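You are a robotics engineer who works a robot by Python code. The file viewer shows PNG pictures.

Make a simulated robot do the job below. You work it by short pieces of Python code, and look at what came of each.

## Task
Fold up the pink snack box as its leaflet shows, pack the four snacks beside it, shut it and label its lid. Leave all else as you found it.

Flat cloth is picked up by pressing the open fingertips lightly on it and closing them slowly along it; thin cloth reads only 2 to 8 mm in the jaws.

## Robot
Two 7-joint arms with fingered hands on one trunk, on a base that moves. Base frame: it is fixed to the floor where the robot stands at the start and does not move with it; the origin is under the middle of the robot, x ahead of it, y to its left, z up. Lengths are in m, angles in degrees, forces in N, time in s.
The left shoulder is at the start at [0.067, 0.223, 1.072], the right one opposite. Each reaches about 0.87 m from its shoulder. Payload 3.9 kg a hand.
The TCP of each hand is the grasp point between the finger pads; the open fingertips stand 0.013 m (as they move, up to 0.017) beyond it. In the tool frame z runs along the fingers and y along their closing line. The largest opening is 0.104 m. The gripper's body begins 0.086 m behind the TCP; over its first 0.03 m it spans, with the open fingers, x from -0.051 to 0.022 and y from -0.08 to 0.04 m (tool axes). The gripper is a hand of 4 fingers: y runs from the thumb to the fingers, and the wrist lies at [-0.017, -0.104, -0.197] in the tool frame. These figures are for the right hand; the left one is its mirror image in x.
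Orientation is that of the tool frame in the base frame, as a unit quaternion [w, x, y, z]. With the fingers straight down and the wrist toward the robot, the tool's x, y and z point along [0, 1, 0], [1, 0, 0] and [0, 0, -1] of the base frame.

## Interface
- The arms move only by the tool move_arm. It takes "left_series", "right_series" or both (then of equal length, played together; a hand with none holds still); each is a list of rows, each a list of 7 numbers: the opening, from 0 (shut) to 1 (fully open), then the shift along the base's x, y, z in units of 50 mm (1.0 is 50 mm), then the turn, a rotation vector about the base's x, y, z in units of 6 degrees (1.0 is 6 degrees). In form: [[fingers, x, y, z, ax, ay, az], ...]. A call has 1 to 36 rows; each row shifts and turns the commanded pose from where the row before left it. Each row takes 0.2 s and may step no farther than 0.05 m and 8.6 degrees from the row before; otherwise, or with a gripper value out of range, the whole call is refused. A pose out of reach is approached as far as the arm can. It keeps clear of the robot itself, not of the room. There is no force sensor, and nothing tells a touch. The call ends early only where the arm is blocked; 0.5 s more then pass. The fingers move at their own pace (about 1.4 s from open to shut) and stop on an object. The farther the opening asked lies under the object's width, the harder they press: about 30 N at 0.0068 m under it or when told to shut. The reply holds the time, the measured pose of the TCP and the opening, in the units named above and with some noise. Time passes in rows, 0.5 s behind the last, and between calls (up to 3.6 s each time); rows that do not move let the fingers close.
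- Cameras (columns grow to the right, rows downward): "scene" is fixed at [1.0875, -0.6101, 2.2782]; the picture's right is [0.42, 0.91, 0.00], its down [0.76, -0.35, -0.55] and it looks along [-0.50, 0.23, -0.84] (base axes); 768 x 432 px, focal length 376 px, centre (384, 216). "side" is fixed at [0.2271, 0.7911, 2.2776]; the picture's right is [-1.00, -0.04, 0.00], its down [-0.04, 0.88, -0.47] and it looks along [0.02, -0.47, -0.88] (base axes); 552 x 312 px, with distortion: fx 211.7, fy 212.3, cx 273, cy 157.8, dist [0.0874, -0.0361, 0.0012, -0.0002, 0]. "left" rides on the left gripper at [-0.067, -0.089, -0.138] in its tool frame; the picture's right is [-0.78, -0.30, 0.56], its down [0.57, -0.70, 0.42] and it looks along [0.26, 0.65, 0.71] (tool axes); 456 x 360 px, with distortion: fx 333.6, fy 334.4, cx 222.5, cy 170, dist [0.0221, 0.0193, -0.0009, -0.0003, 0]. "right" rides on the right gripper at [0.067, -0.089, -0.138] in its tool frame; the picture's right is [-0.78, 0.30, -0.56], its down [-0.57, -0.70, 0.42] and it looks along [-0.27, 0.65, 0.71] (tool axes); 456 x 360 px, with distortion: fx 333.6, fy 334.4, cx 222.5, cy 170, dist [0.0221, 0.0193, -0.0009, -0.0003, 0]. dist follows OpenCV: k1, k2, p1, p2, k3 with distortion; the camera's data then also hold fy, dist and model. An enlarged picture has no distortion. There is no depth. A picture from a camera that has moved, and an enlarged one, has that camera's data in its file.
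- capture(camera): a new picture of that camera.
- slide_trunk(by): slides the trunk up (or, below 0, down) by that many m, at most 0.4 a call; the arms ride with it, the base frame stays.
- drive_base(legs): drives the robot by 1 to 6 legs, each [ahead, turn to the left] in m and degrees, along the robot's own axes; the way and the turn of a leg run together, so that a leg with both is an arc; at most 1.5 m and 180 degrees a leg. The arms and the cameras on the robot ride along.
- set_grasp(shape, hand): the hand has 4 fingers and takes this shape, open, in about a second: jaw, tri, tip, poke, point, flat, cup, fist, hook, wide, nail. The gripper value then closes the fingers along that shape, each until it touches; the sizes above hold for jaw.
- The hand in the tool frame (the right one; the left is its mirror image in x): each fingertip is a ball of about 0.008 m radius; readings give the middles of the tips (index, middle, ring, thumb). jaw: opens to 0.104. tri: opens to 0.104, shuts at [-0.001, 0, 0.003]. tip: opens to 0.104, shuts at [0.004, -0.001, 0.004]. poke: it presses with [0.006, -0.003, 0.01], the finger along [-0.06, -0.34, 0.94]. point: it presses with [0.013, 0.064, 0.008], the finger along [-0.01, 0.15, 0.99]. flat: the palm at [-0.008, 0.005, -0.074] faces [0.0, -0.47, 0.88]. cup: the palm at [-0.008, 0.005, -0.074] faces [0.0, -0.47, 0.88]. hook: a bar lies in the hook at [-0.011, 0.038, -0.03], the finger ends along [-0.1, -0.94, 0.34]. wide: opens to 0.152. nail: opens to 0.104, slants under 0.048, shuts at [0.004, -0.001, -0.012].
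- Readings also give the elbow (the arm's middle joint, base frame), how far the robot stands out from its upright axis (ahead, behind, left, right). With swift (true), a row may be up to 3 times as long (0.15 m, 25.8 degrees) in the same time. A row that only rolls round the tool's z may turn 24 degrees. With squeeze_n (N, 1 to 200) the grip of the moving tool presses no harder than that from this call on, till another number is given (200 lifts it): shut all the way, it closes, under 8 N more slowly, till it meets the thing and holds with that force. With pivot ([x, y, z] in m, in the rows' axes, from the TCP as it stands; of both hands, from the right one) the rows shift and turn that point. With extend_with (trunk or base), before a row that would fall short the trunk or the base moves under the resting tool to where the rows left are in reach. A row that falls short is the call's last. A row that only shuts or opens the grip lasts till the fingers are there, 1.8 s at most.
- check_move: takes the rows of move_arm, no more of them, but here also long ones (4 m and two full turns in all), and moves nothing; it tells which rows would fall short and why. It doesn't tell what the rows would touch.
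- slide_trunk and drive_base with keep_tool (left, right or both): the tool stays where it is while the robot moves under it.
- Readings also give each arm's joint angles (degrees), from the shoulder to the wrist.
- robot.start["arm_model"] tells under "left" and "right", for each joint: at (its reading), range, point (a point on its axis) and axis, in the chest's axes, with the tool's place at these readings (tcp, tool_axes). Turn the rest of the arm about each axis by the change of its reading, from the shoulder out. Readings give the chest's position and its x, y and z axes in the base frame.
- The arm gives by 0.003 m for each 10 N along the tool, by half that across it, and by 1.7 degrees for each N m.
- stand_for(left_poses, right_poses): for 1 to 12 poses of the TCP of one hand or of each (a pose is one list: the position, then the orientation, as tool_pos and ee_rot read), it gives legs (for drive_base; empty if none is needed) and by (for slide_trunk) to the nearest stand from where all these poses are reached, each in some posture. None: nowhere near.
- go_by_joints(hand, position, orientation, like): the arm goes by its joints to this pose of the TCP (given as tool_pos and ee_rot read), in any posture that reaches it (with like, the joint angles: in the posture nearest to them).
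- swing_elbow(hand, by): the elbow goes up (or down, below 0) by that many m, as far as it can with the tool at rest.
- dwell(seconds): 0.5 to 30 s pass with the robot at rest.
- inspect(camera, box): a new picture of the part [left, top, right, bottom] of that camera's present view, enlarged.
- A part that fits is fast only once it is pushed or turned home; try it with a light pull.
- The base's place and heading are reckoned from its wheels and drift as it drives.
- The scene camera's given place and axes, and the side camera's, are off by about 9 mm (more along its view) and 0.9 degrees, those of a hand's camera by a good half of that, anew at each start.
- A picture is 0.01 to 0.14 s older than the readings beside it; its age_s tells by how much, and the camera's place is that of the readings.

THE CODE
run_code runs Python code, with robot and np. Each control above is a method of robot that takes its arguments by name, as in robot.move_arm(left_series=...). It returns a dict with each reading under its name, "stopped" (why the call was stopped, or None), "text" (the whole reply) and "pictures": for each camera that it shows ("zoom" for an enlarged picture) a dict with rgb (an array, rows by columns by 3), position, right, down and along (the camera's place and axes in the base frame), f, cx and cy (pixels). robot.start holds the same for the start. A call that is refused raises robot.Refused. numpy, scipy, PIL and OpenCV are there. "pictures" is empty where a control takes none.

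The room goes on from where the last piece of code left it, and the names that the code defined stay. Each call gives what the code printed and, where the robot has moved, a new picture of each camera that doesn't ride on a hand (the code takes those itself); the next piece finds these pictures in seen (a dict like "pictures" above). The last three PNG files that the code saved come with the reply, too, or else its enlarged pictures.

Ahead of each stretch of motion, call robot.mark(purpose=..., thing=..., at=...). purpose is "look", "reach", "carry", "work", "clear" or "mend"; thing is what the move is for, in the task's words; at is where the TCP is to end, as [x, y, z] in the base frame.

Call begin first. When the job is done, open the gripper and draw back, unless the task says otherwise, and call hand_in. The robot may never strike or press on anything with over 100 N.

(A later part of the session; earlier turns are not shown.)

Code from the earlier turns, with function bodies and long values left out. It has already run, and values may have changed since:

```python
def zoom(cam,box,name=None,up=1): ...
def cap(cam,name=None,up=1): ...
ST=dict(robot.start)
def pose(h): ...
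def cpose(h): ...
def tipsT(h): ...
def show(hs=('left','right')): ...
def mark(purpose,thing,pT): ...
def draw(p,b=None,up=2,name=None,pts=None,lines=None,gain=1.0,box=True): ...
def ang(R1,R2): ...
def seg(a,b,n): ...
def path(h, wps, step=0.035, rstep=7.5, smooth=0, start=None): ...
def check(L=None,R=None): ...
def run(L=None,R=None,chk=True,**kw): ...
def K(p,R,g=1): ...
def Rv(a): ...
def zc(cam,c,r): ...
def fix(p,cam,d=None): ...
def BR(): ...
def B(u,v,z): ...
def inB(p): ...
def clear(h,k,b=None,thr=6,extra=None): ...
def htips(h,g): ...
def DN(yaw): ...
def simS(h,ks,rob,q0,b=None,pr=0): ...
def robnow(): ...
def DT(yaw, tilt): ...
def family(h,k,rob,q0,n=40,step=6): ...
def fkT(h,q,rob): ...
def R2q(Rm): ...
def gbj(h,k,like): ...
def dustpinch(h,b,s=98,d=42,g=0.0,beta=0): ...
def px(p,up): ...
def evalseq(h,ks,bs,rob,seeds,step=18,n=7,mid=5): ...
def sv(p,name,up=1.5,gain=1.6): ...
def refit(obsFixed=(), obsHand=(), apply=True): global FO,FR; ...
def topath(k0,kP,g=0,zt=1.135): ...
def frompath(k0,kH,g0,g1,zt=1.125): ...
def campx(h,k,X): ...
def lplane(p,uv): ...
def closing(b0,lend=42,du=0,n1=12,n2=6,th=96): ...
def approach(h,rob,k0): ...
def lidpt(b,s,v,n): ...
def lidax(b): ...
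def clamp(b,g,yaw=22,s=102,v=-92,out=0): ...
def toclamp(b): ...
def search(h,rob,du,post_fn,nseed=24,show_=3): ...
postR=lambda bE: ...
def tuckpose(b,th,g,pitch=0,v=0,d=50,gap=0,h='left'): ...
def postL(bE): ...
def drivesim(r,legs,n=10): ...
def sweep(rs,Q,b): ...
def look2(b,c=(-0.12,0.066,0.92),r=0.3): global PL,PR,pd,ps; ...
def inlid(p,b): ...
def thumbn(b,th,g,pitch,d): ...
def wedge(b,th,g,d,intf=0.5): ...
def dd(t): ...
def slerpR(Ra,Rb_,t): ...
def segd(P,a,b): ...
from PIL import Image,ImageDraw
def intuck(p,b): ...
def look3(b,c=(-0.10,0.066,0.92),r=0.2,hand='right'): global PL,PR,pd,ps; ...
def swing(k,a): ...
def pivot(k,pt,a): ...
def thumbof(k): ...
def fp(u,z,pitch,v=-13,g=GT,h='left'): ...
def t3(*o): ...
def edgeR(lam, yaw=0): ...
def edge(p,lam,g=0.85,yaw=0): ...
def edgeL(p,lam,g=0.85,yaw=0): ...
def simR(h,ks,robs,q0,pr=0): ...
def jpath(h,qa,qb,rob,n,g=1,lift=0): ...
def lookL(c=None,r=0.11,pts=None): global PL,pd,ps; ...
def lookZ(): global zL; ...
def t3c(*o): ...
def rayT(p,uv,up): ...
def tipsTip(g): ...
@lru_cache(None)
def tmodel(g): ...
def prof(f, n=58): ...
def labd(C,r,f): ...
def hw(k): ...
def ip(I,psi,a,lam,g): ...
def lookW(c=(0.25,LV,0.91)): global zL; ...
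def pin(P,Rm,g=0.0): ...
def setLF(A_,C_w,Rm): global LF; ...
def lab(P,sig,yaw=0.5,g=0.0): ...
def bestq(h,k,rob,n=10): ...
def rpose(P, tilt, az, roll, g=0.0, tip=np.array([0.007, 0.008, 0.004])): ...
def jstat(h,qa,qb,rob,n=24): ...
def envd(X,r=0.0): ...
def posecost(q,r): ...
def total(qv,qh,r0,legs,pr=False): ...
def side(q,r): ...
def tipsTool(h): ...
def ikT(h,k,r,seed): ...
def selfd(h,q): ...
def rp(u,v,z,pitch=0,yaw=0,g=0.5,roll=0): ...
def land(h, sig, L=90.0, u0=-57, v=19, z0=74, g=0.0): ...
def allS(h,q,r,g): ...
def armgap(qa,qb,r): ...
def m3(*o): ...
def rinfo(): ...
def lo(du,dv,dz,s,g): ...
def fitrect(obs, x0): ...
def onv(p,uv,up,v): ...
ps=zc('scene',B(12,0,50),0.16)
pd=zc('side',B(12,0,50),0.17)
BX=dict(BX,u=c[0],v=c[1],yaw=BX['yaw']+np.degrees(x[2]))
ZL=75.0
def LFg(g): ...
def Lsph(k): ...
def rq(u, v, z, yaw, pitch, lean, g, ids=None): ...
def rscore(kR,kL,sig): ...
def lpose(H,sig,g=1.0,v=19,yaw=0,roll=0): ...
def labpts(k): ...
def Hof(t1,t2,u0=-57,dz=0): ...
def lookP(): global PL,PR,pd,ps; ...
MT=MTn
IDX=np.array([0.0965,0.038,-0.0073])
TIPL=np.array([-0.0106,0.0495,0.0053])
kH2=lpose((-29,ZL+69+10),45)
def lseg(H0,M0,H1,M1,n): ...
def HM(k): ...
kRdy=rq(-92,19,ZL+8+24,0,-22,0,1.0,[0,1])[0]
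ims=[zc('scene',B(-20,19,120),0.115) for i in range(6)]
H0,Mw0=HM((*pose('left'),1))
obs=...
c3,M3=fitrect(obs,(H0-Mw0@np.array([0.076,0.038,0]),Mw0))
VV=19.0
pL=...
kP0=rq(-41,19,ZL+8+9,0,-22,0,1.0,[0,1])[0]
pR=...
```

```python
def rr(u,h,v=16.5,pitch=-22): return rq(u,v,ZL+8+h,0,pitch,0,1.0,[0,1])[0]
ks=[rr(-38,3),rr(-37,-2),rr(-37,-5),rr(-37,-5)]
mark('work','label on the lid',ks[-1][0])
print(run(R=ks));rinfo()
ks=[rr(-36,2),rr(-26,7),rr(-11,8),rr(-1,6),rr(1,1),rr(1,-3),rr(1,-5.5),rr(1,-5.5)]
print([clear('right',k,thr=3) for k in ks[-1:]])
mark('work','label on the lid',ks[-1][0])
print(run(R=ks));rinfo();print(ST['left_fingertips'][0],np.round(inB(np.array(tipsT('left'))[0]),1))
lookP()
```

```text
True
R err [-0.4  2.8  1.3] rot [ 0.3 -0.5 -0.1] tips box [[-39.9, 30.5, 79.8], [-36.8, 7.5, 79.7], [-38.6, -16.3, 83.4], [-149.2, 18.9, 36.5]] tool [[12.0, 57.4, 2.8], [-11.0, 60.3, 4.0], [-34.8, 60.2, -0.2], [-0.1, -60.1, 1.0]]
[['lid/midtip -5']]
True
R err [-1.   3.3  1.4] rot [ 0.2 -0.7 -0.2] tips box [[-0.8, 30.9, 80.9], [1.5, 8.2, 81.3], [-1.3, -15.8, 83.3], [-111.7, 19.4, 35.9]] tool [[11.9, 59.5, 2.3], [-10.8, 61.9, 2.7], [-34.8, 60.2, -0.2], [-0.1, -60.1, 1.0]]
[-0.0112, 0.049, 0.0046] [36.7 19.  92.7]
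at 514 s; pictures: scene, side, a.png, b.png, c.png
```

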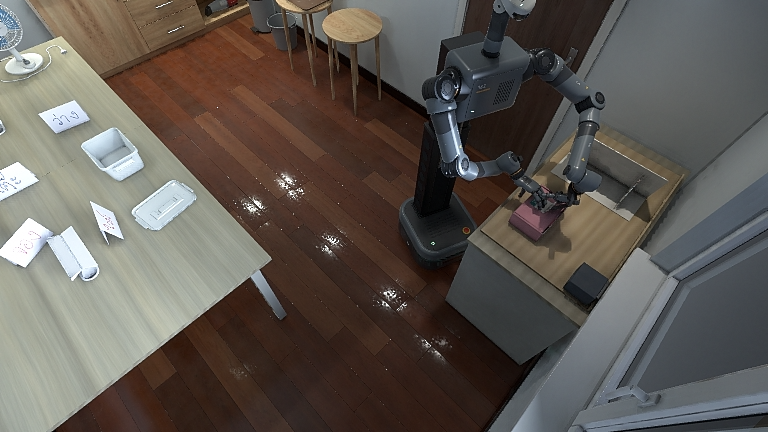

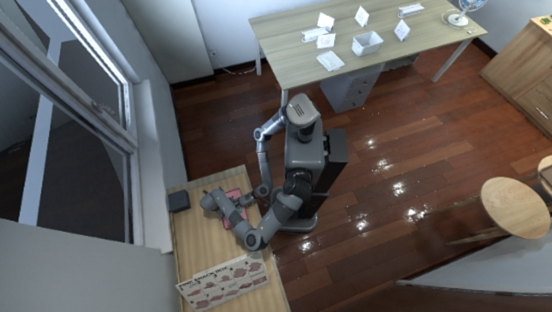

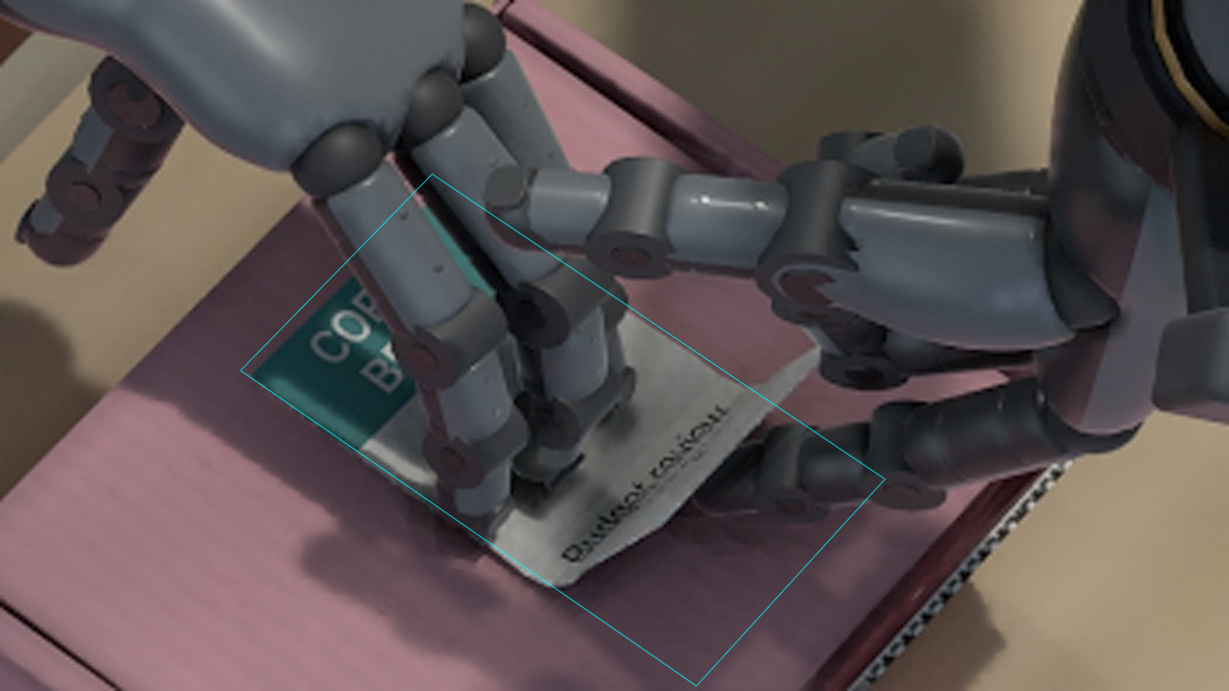

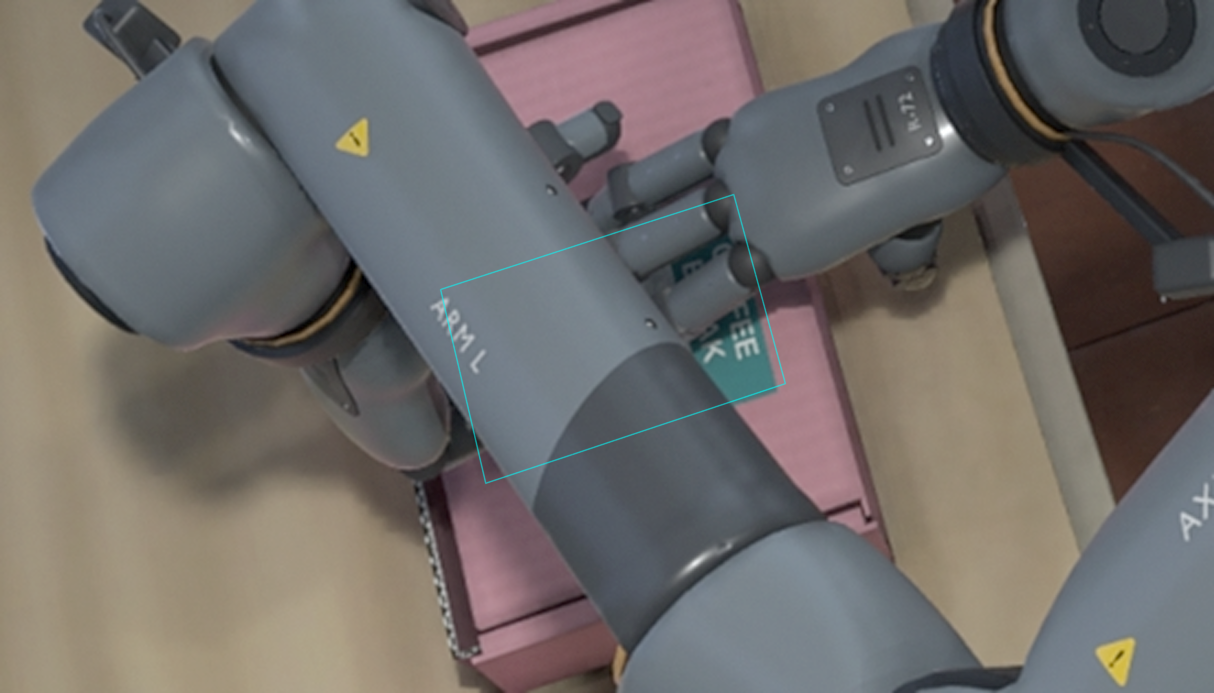

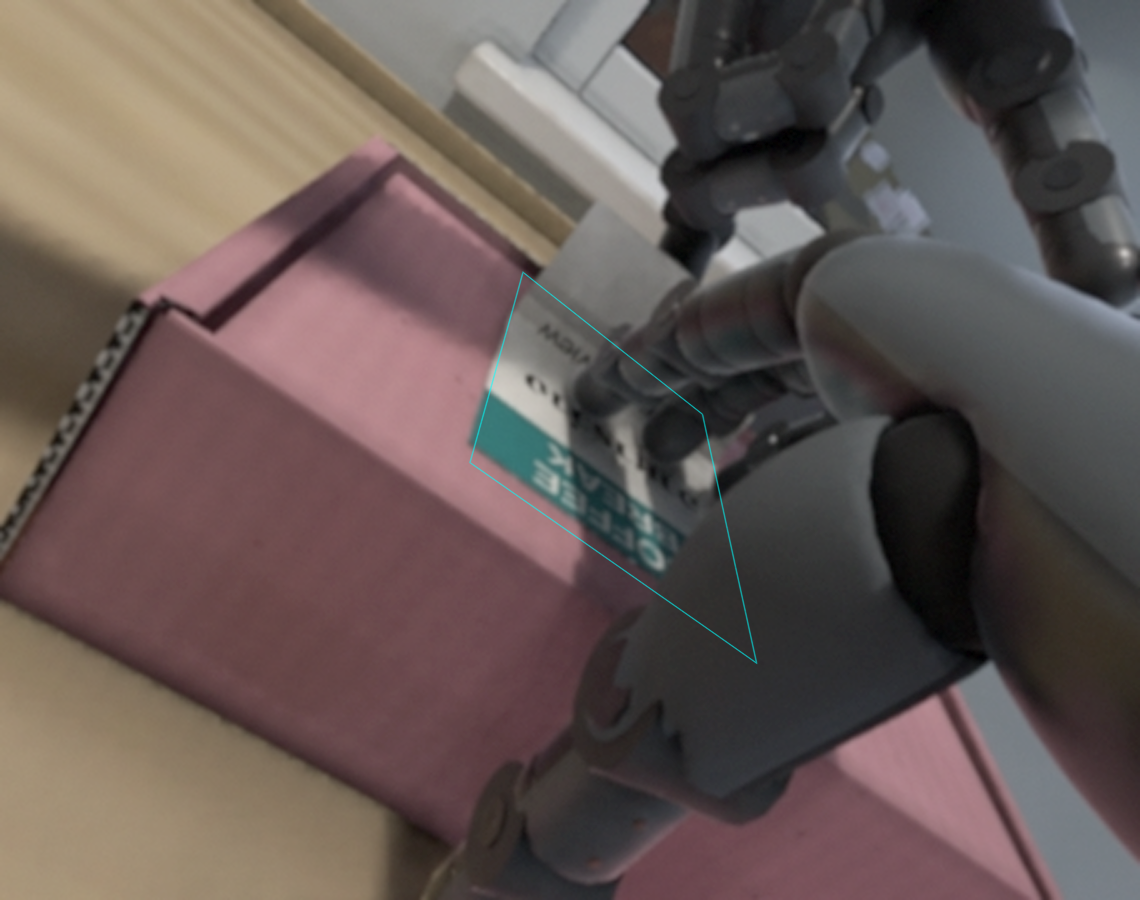

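```python
z2=zc('scene',B(25,15,90),0.06);sv(z2,'a.png',1.6,1.6)
PL=fix(cap('left'),'left');draw(PL,BX,name='b.png',up=2.5,gain=1.6)
zL=fix(zoom('left',[150,95,340,245]),'left');sv(zL,'c.png',2.5,1.7)
print([np.round(onv(ps,uv,1.6,-19),1) for uv in((252,372),(362,450),(555,586),(668,522))])
```

```text
[array([-54.6,  76.7]), array([-26.4,  76.2]), array([22.2, 75.5]), array([ 33.7, 112.5])]
at 517 s; pictures: a.png, b.png, c.png
```

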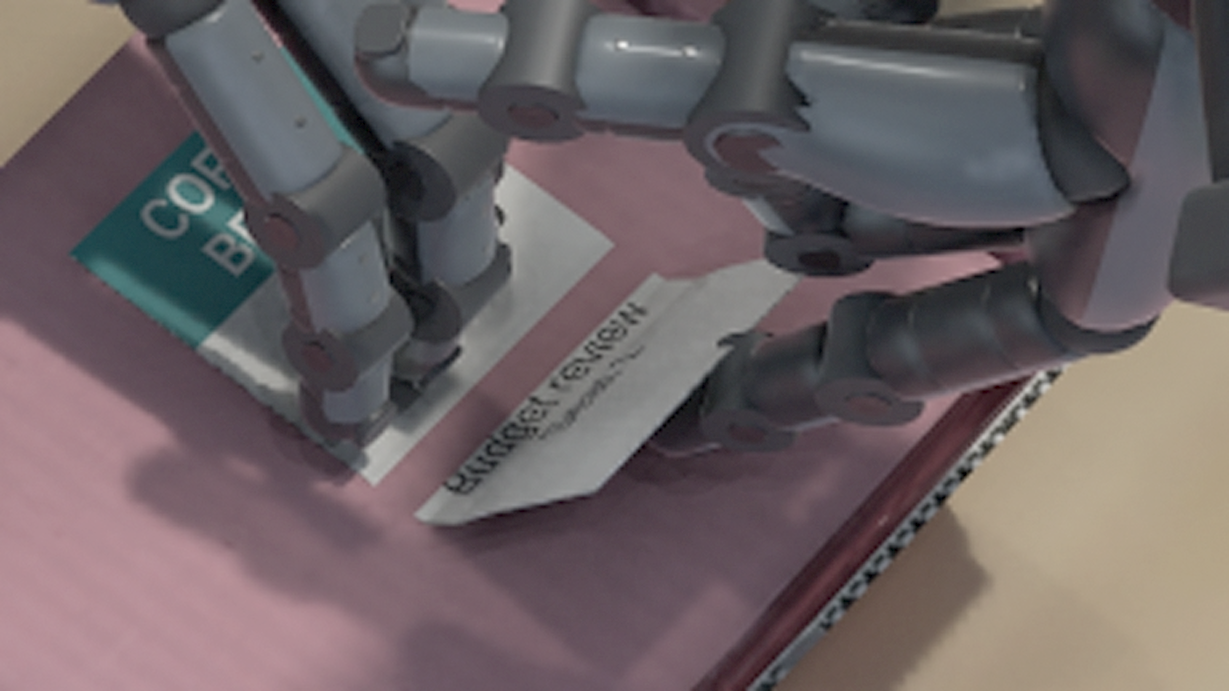

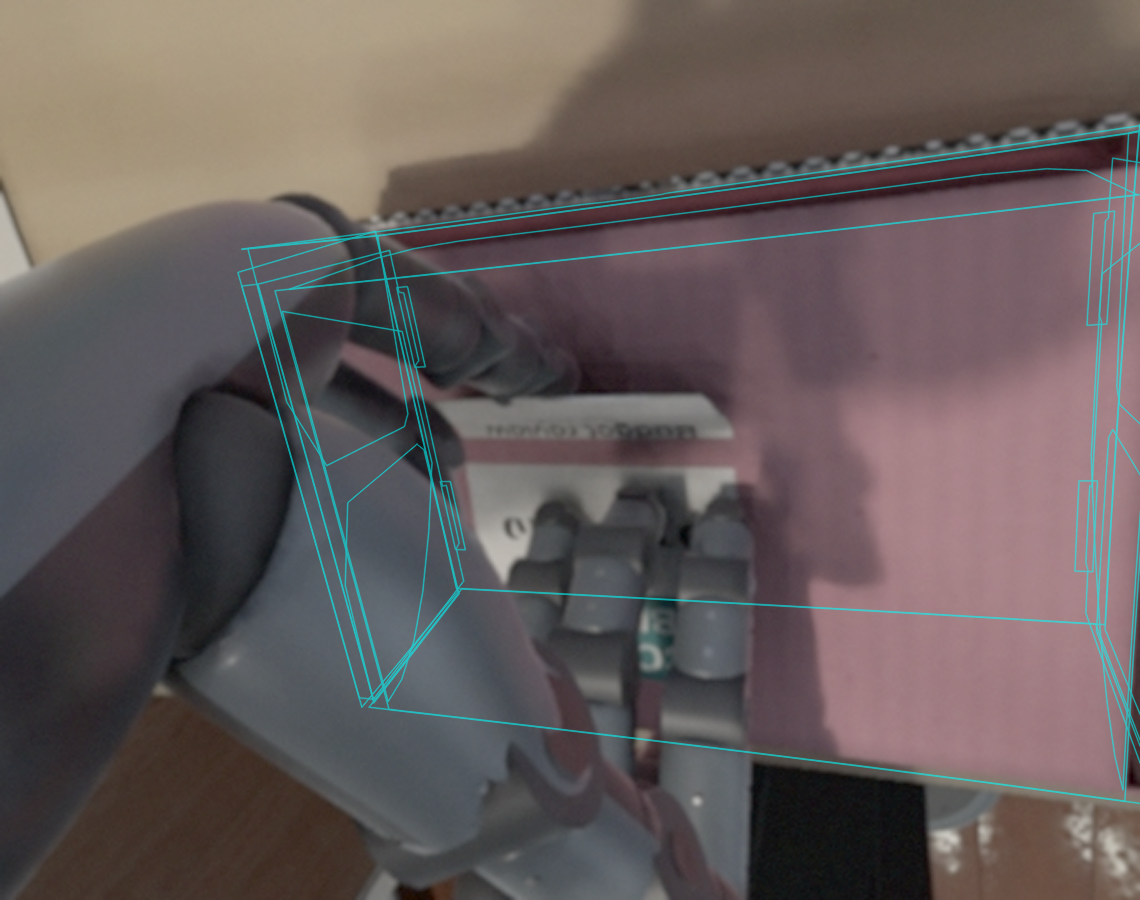

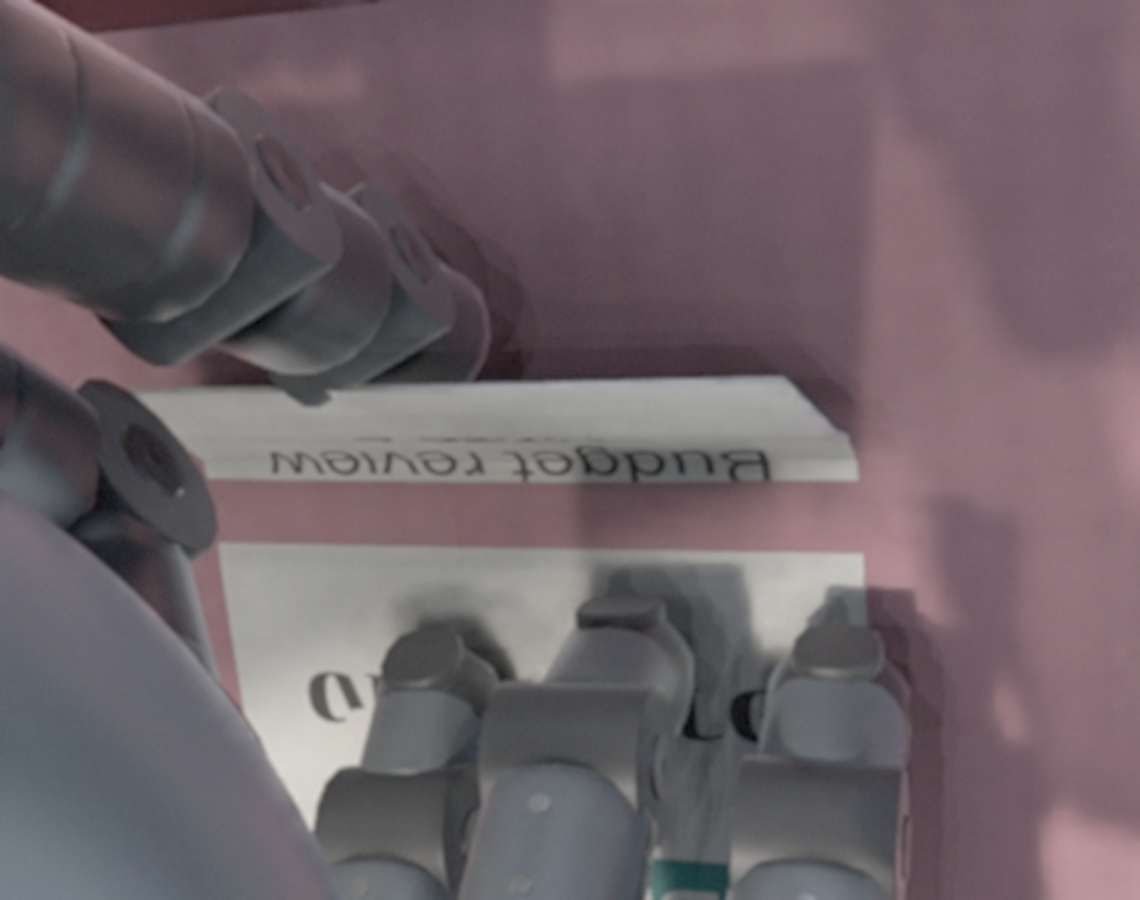

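```python
p_,R_=cpose('left');du=BR()[:,0]
pL=[K(p_+du*d/1000,R_,1.0) for d in (0,0,2,5,8,10.5,12)]
pR=[rr(1,-7.5),rr(1,-9)]
mark('mend','label',pL[-1][0])
print(run(L=pL,R=pR));show(('left',));print(ST['left_fingertips'][0],np.round(inB(np.array(tipsT('left'))[0]),1));rinfo()
def lookQ():
    global z2,zL
    lookP();z2=zc('scene',B(25,15,90),0.06);sv(z2,'b.png',1.6,1.6);zL=fix(zoom('left',[150,95,378,275]),'left');sv(zL,'c.png',2.5,1.7)
lookQ()
```

```text
True
t 519.9 stopped None robot [0.0579, 0.2532, -0.2] chest [0.0538, 0.2531, 1.378]
left tip p [-0.0983  0.0688  0.946 ] err mm [ 0.4 -0.2 -0.6] rot err [-0.1  0.   0.1] w 0.104 q [39.2, 51.8, -57.4, 94.4, 74.4, -90.3, 98.4] elb [-0.22  0.35  1.25]
   tips [[-65.8, 85.6, 899.7], [-72.6, 87.3, 981.9], [-77.8, 103.3, 993.4], [-129.9, 39.4, 988.7]]
[-0.0123, 0.0576, 0.0032] [55.5 21.8 86.2]
R err [0.8 3.3 3.7] rot [ 0.4 -1.3 -0.4] tips box [[-3.8, 30.9, 76.7], [1.8, 7.7, 78.7], [0.1, -16.2, 82.6], [-109.7, 19.7, 34.1]] tool [[12.2, 53.8, 3.8], [-10.9, 60.0, 4.1], [-34.8, 60.2, -0.2], [-0.1, -60.1, 1.0]]
at 523 s; pictures: scene, side, a.png, b.png, c.png
```

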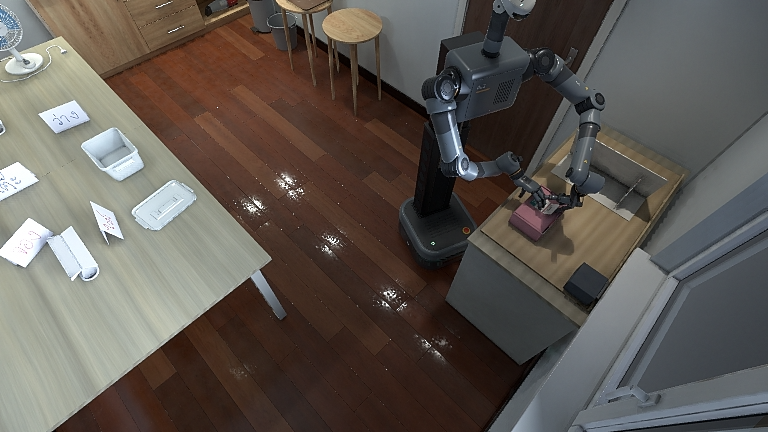

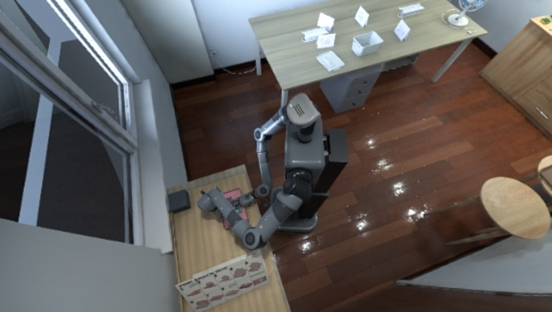

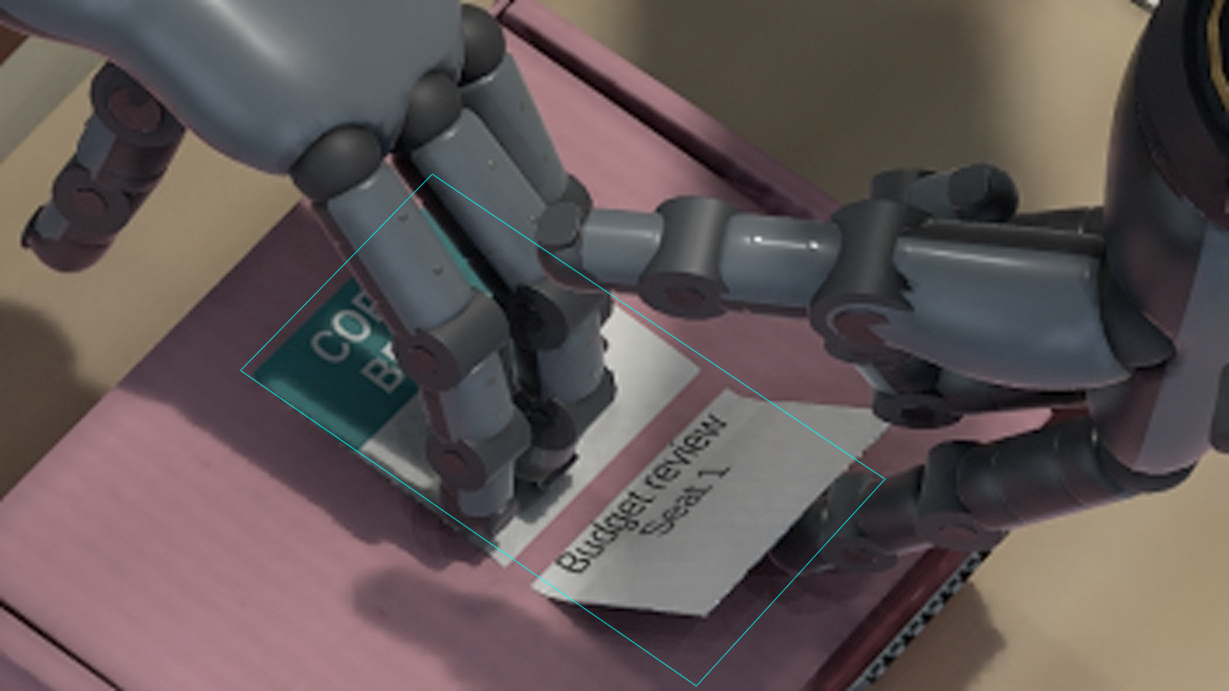

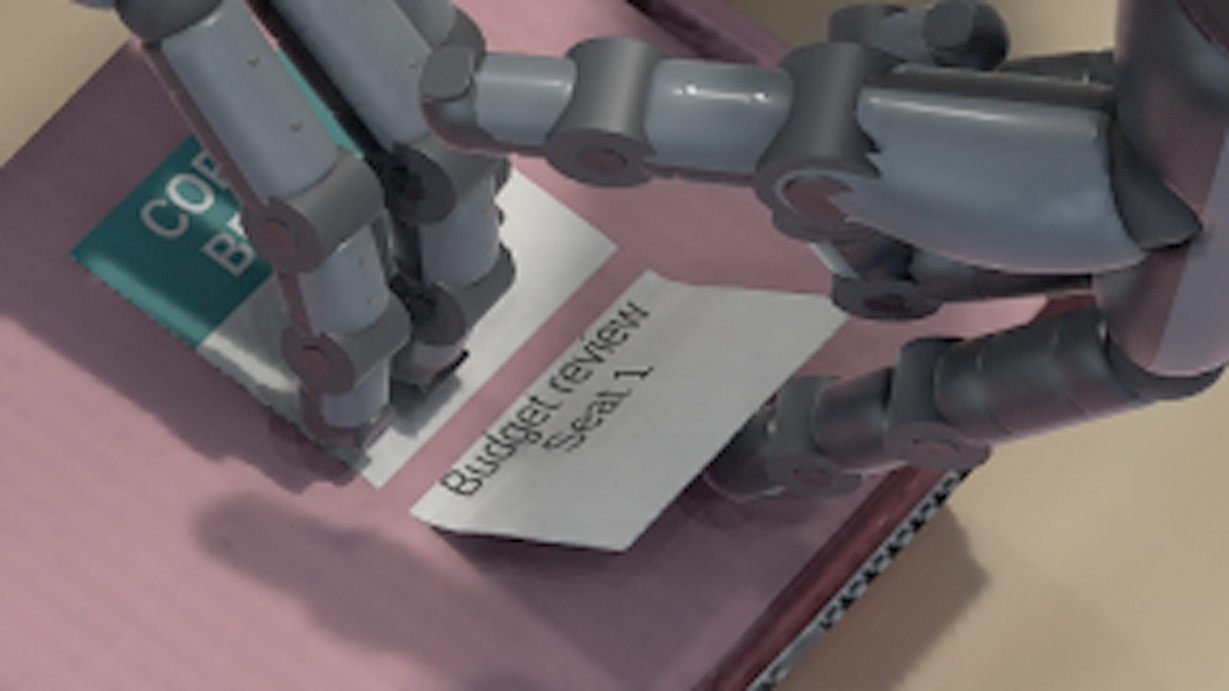

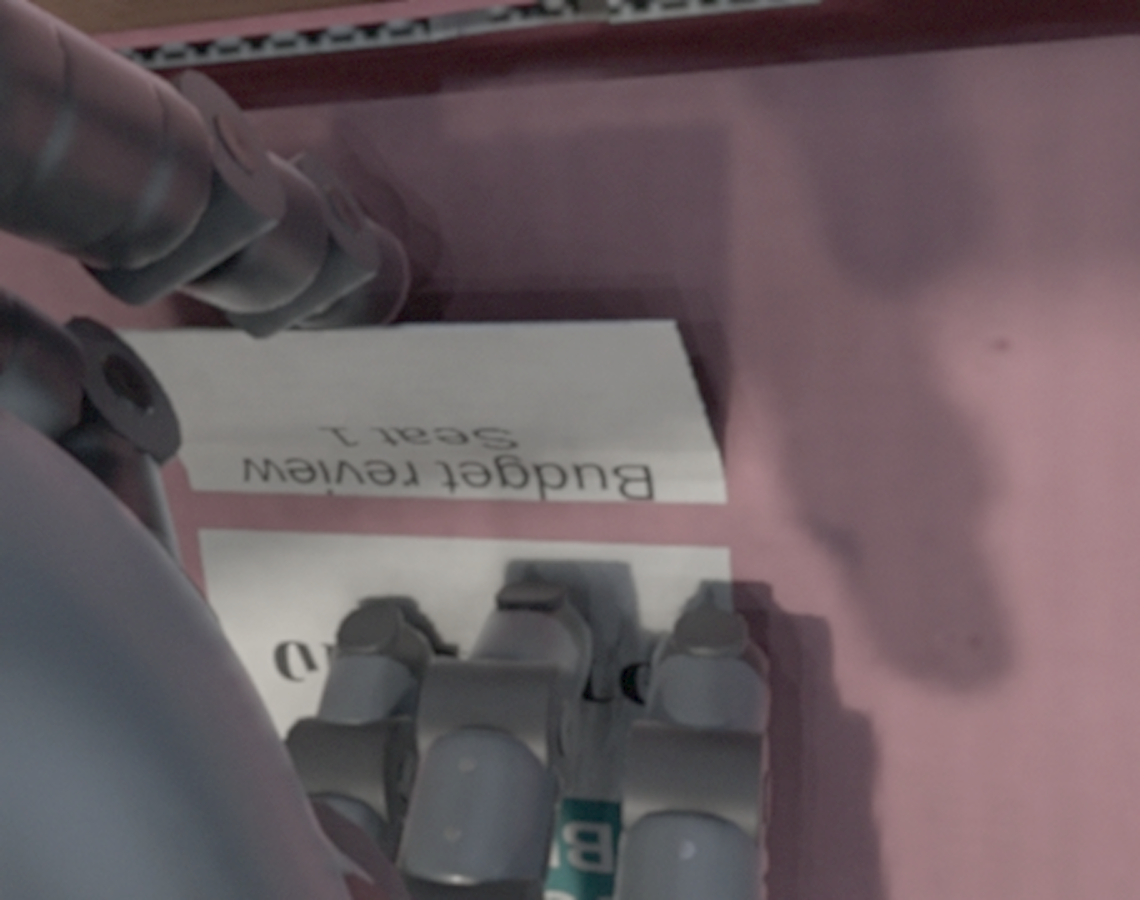

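```python
p_,R_=cpose('left')
pL=[K(p_+du*d/1000+[0,0,z/1000],R_,1.0) for d,z in ((4,0.5),(9,1.5),(14,3),(19,5.5),(23,9))]
mark('clear','label',pL[-1][0])
print(run(L=pL));print(ST['left_fingertips'][0],np.round(inB(np.array(tipsT('left'))[0]),1));rinfo()
lookQ()
```

```text
True
[-0.0123, 0.0576, 0.0032] [77.9 23.5 94.6]
R err [0.8 3.3 3.7] rot [ 0.4 -1.3 -0.4] tips box [[-3.8, 30.9, 76.7], [1.8, 7.7, 78.7], [0.1, -16.2, 82.6], [-109.7, 19.7, 34.1]] tool [[12.2, 53.8, 3.8], [-10.9, 60.0, 4.1], [-34.8, 60.2, -0.2], [-0.1, -60.1, 1.0]]
at 527 s; pictures: scene, side, a.png, b.png, c.png
```

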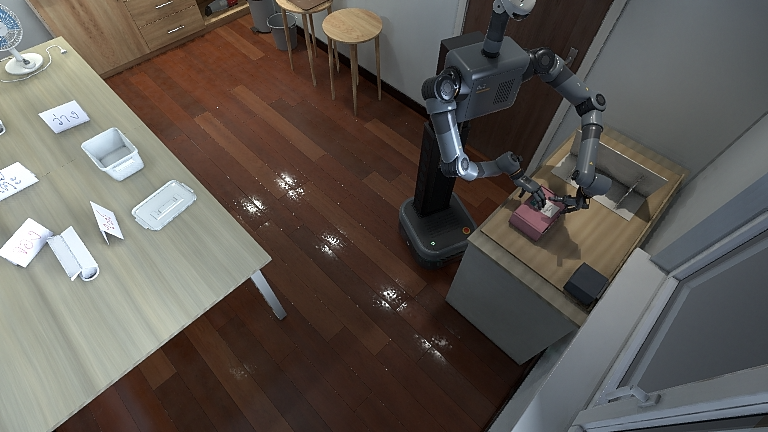

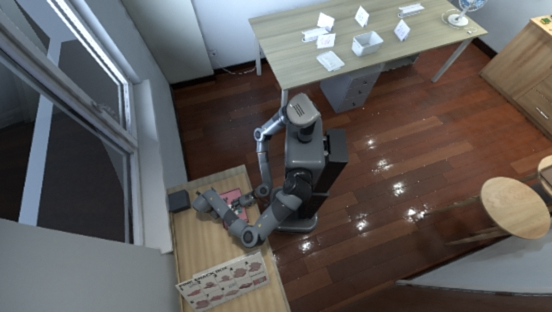

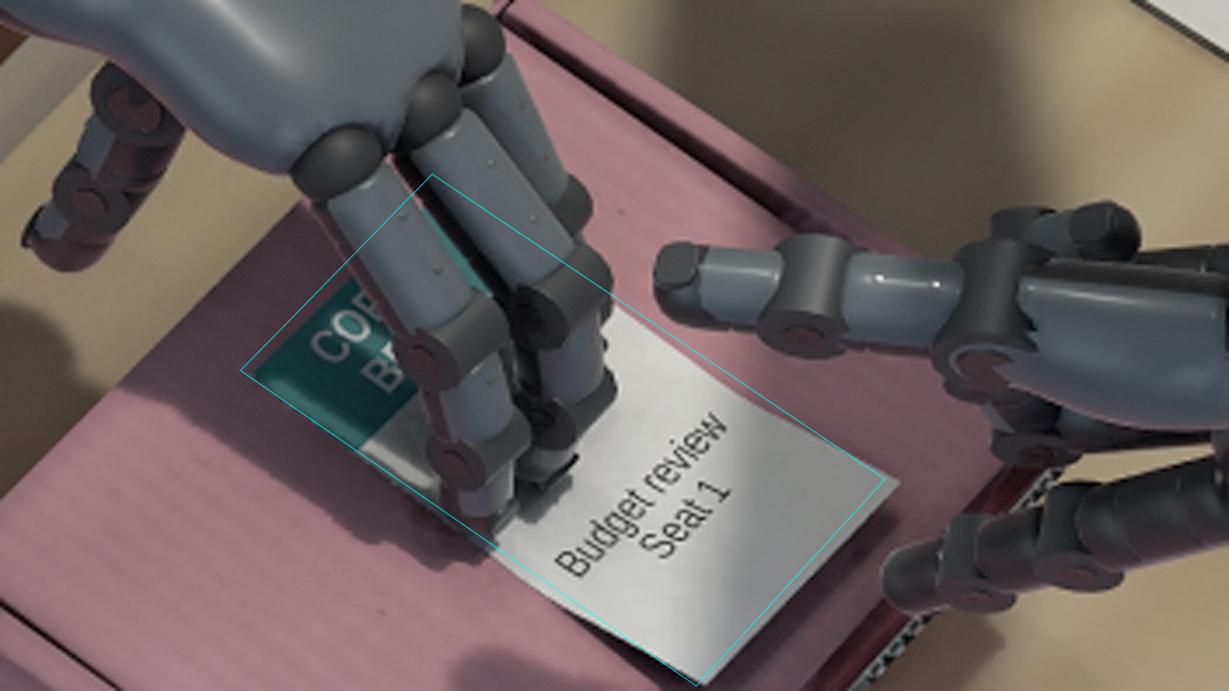

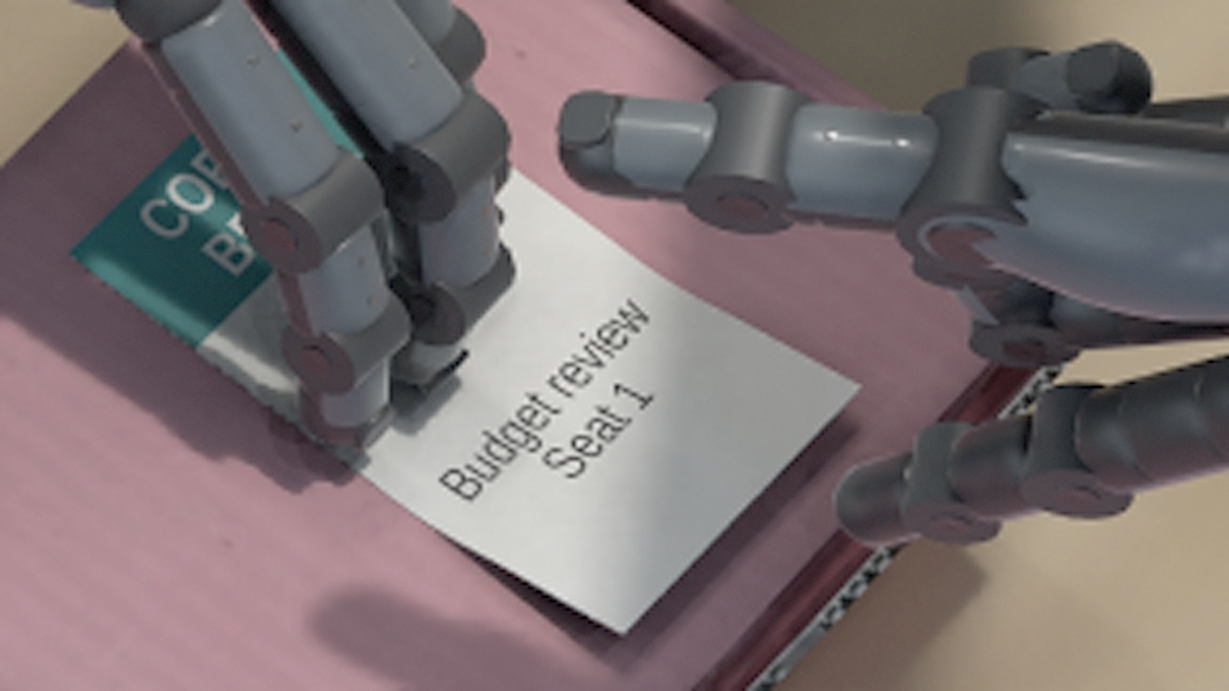

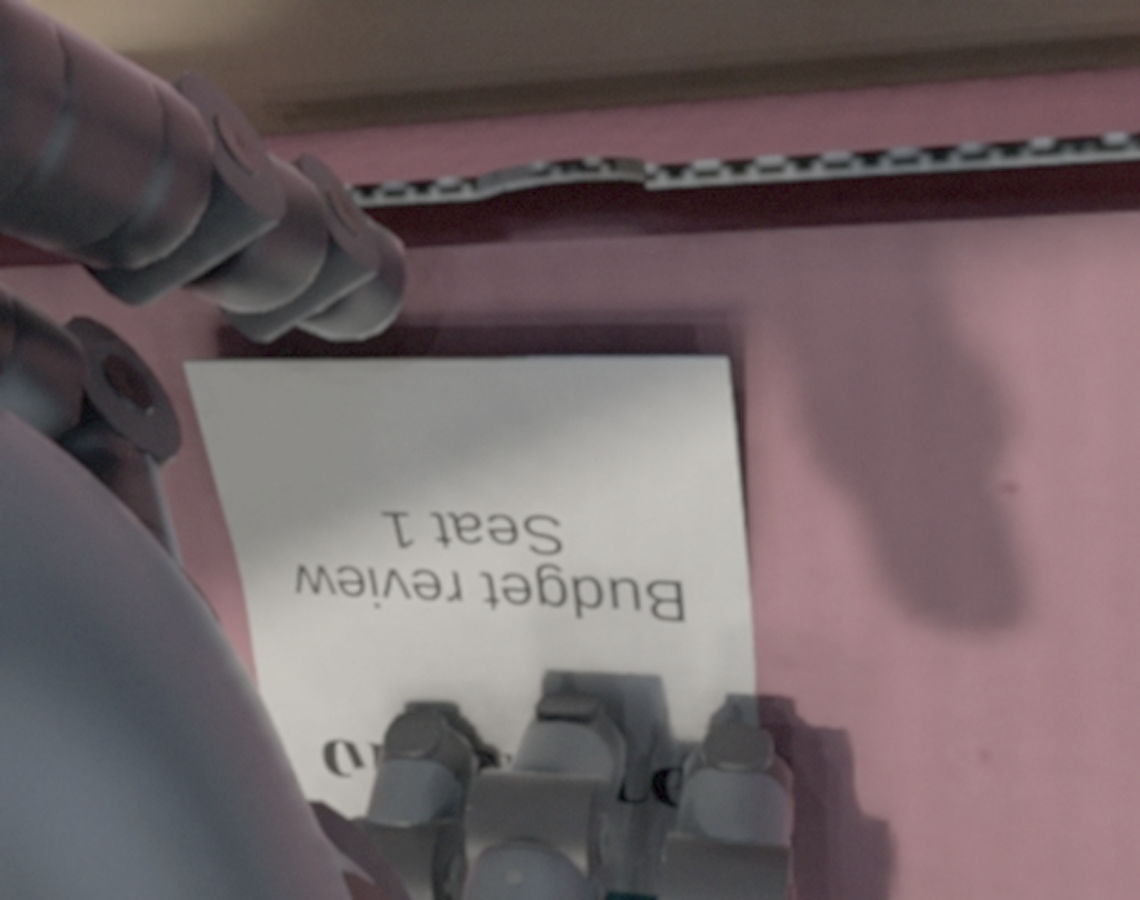

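```python
r1=robnow();qL=np.array(ST['left_joint angles']);qR=np.array(ST['right_joint angles'])
p_,R_=cpose('left');kPark=K(p_+[0.085,0.075,0.135],Rv(-8)@R_,1.0)
pL=path('left',[(p_+[0.04,0.012,0.05],slerpR(R_,kPark[1],0.35),1.0),(kPark[0],kPark[1],1.0)],step=0.026,smooth=2)
pR=[rr(1,-7),rr(1,-4.5,pitch=-19),rr(2,-3,pitch=-13),rr(4,-3,pitch=-6),rr(7,-3,pitch=0),rr(11,-4,pitch=4),rr(16,-5.5,pitch=6),rr(23,-6.5,pitch=6),rr(30,-7,pitch=6),rr(37,-7.5,pitch=6),rr(43,-7.5,pitch=6),rr(48,-7.5,pitch=6),rr(51,-7.5,pitch=6)]
pL2=pL+[pL[-1]]*(len(pR)-len(pL));print(len(pL),len(pR),[rscore(a,b,60)[:2] for a,b in zip(pR,pL2)])
oL=simS('left',pL2,r1,qL,BX,pr=4);oR=simS('right',pR,r1,qR,BX,pr=4)
print([armgap(a[0],b[0],r1) for a,b in zip(oL,oR)][::3]);print([np.round(inB(k[0]+htips('right',1.0)[3]@k[1].T)-[0,0,ZL]).tolist() for k in pR[::2]])
print(check(L=pL,R=pR))
```

```text
8 13 [(79, 'mid0/thumbtip'), (93, 'mid0/thumbtip'), (102, 'mid0/thumbtip'), (108, 'mid0/thumbtip'), (115, 'mid0/thumbtip'), (123, 'palm/thumbtip'), (136, 'palm/thumbtip'), (152, 'palm/thumbtip'), (148, 'palm/thumbtip'), (142, 'flange/thumbtip'), (137, 'flange/thumbtip'), (133, 'flange/thumbtip'), (130, 'flange/thumbtip')]
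0 [-0.06  0.07  0.97] [ 43  52 -56  90  76 -93  95] e0.000 m22 131 leaf/elbow [-0.21  0.34  1.26]
4 [-0.02  0.11  1.04] [ 46  58 -52  91  79 -97  91] e0.000 m18 162 leaf/elbow [-0.2   0.36  1.29]
8 [0.01 0.14 1.09] [ 48  65 -48  93  81 -99  88] e0.000 m16 188 leaf/elbow [-0.2   0.38  1.32]
12 [0.01 0.14 1.09] [ 48  65 -48  93  81 -99  88] e0.000 m16 188 leaf/elbow [-0.2   0.38  1.32]
0 [-0.18  0.08  0.87] [  43    8 -108   78  -25  -68  114] e0.000 m30 150 lid/fore [-0.44 -0.23  1.16]
4 [-0.17  0.08  0.9 ] [ 48   9 -97  88   7 -68  92] e0.000 m32 175 lid/fore [-0.42 -0.24  1.18]
8 [-0.15  0.08  0.9 ] [ 51   6 -93  83  18 -67  85] e0.000 m29 175 lid/fore [-0.41 -0.23  1.19]
12 [-0.13  0.08  0.9 ] [ 53   4 -92  78  20 -64  83] e0.000 m27 172 lid/fore [-0.4  -0.22  1.2 ]
[(71, 'midtip', 'mid1'), (112, 'thumbtip', 'mid0'), (138, 'thumbtip', 'palm'), (143, 'thumbtip', 'palm'), (134, 'thumbtip', 'palm')]
[[-111.0, 15.0, -42.0], [-115.0, 15.0, -20.0], [-112.0, 15.0, 7.0], [-103.0, 15.0, 17.0], [-89.0, 15.0, 15.0], [-76.0, 15.0, 15.0], [-68.0, 15.0, 15.0]]
every row is in reach
True
at 529 s; pictures: scene, side
```

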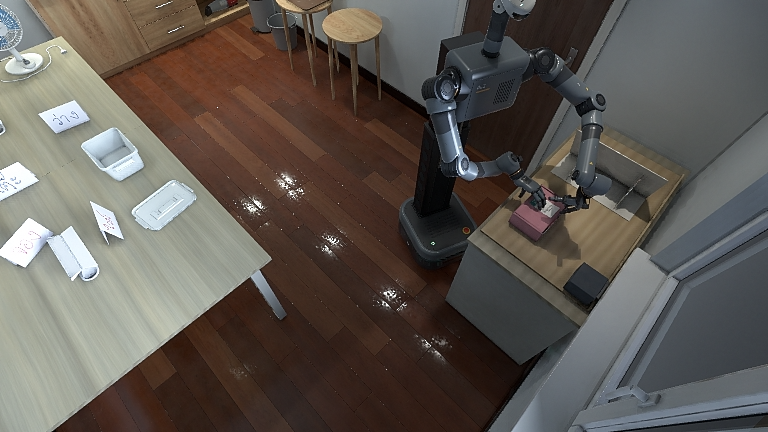

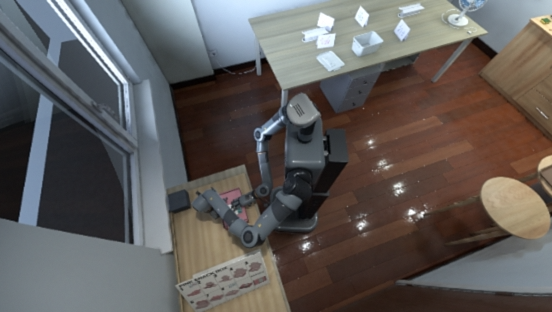

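```python
mark('work','label on the lid',pR[-1][0])
print(run(L=pL,R=pR));rinfo()
lookP();draw(ps,BX,name='a.png',up=1.6,gain=1.3,lines=[np.array([B(a,19+c,ZL) for a,c in((-57,-38),(-57,38),(57,38),(57,-38))])])
draw(PL,BX,name='b.png',up=2.5,gain=1.5)
```

```text
True
R err [-1.1  3.1  3.7] rot [-0.  -0.7  0.2] tips box [[49.6, 30.9, 81.2], [52.4, 8.0, 80.3], [50.3, -15.7, 83.3], [-69.0, 18.7, 93.6]] tool [[11.8, 59.1, 2.5], [-11.1, 61.9, 3.1], [-34.8, 59.5, 0.3], [-0.1, -60.1, 1.0]]
at 532 s; pictures: scene, side, c.png, a.png, b.png
```

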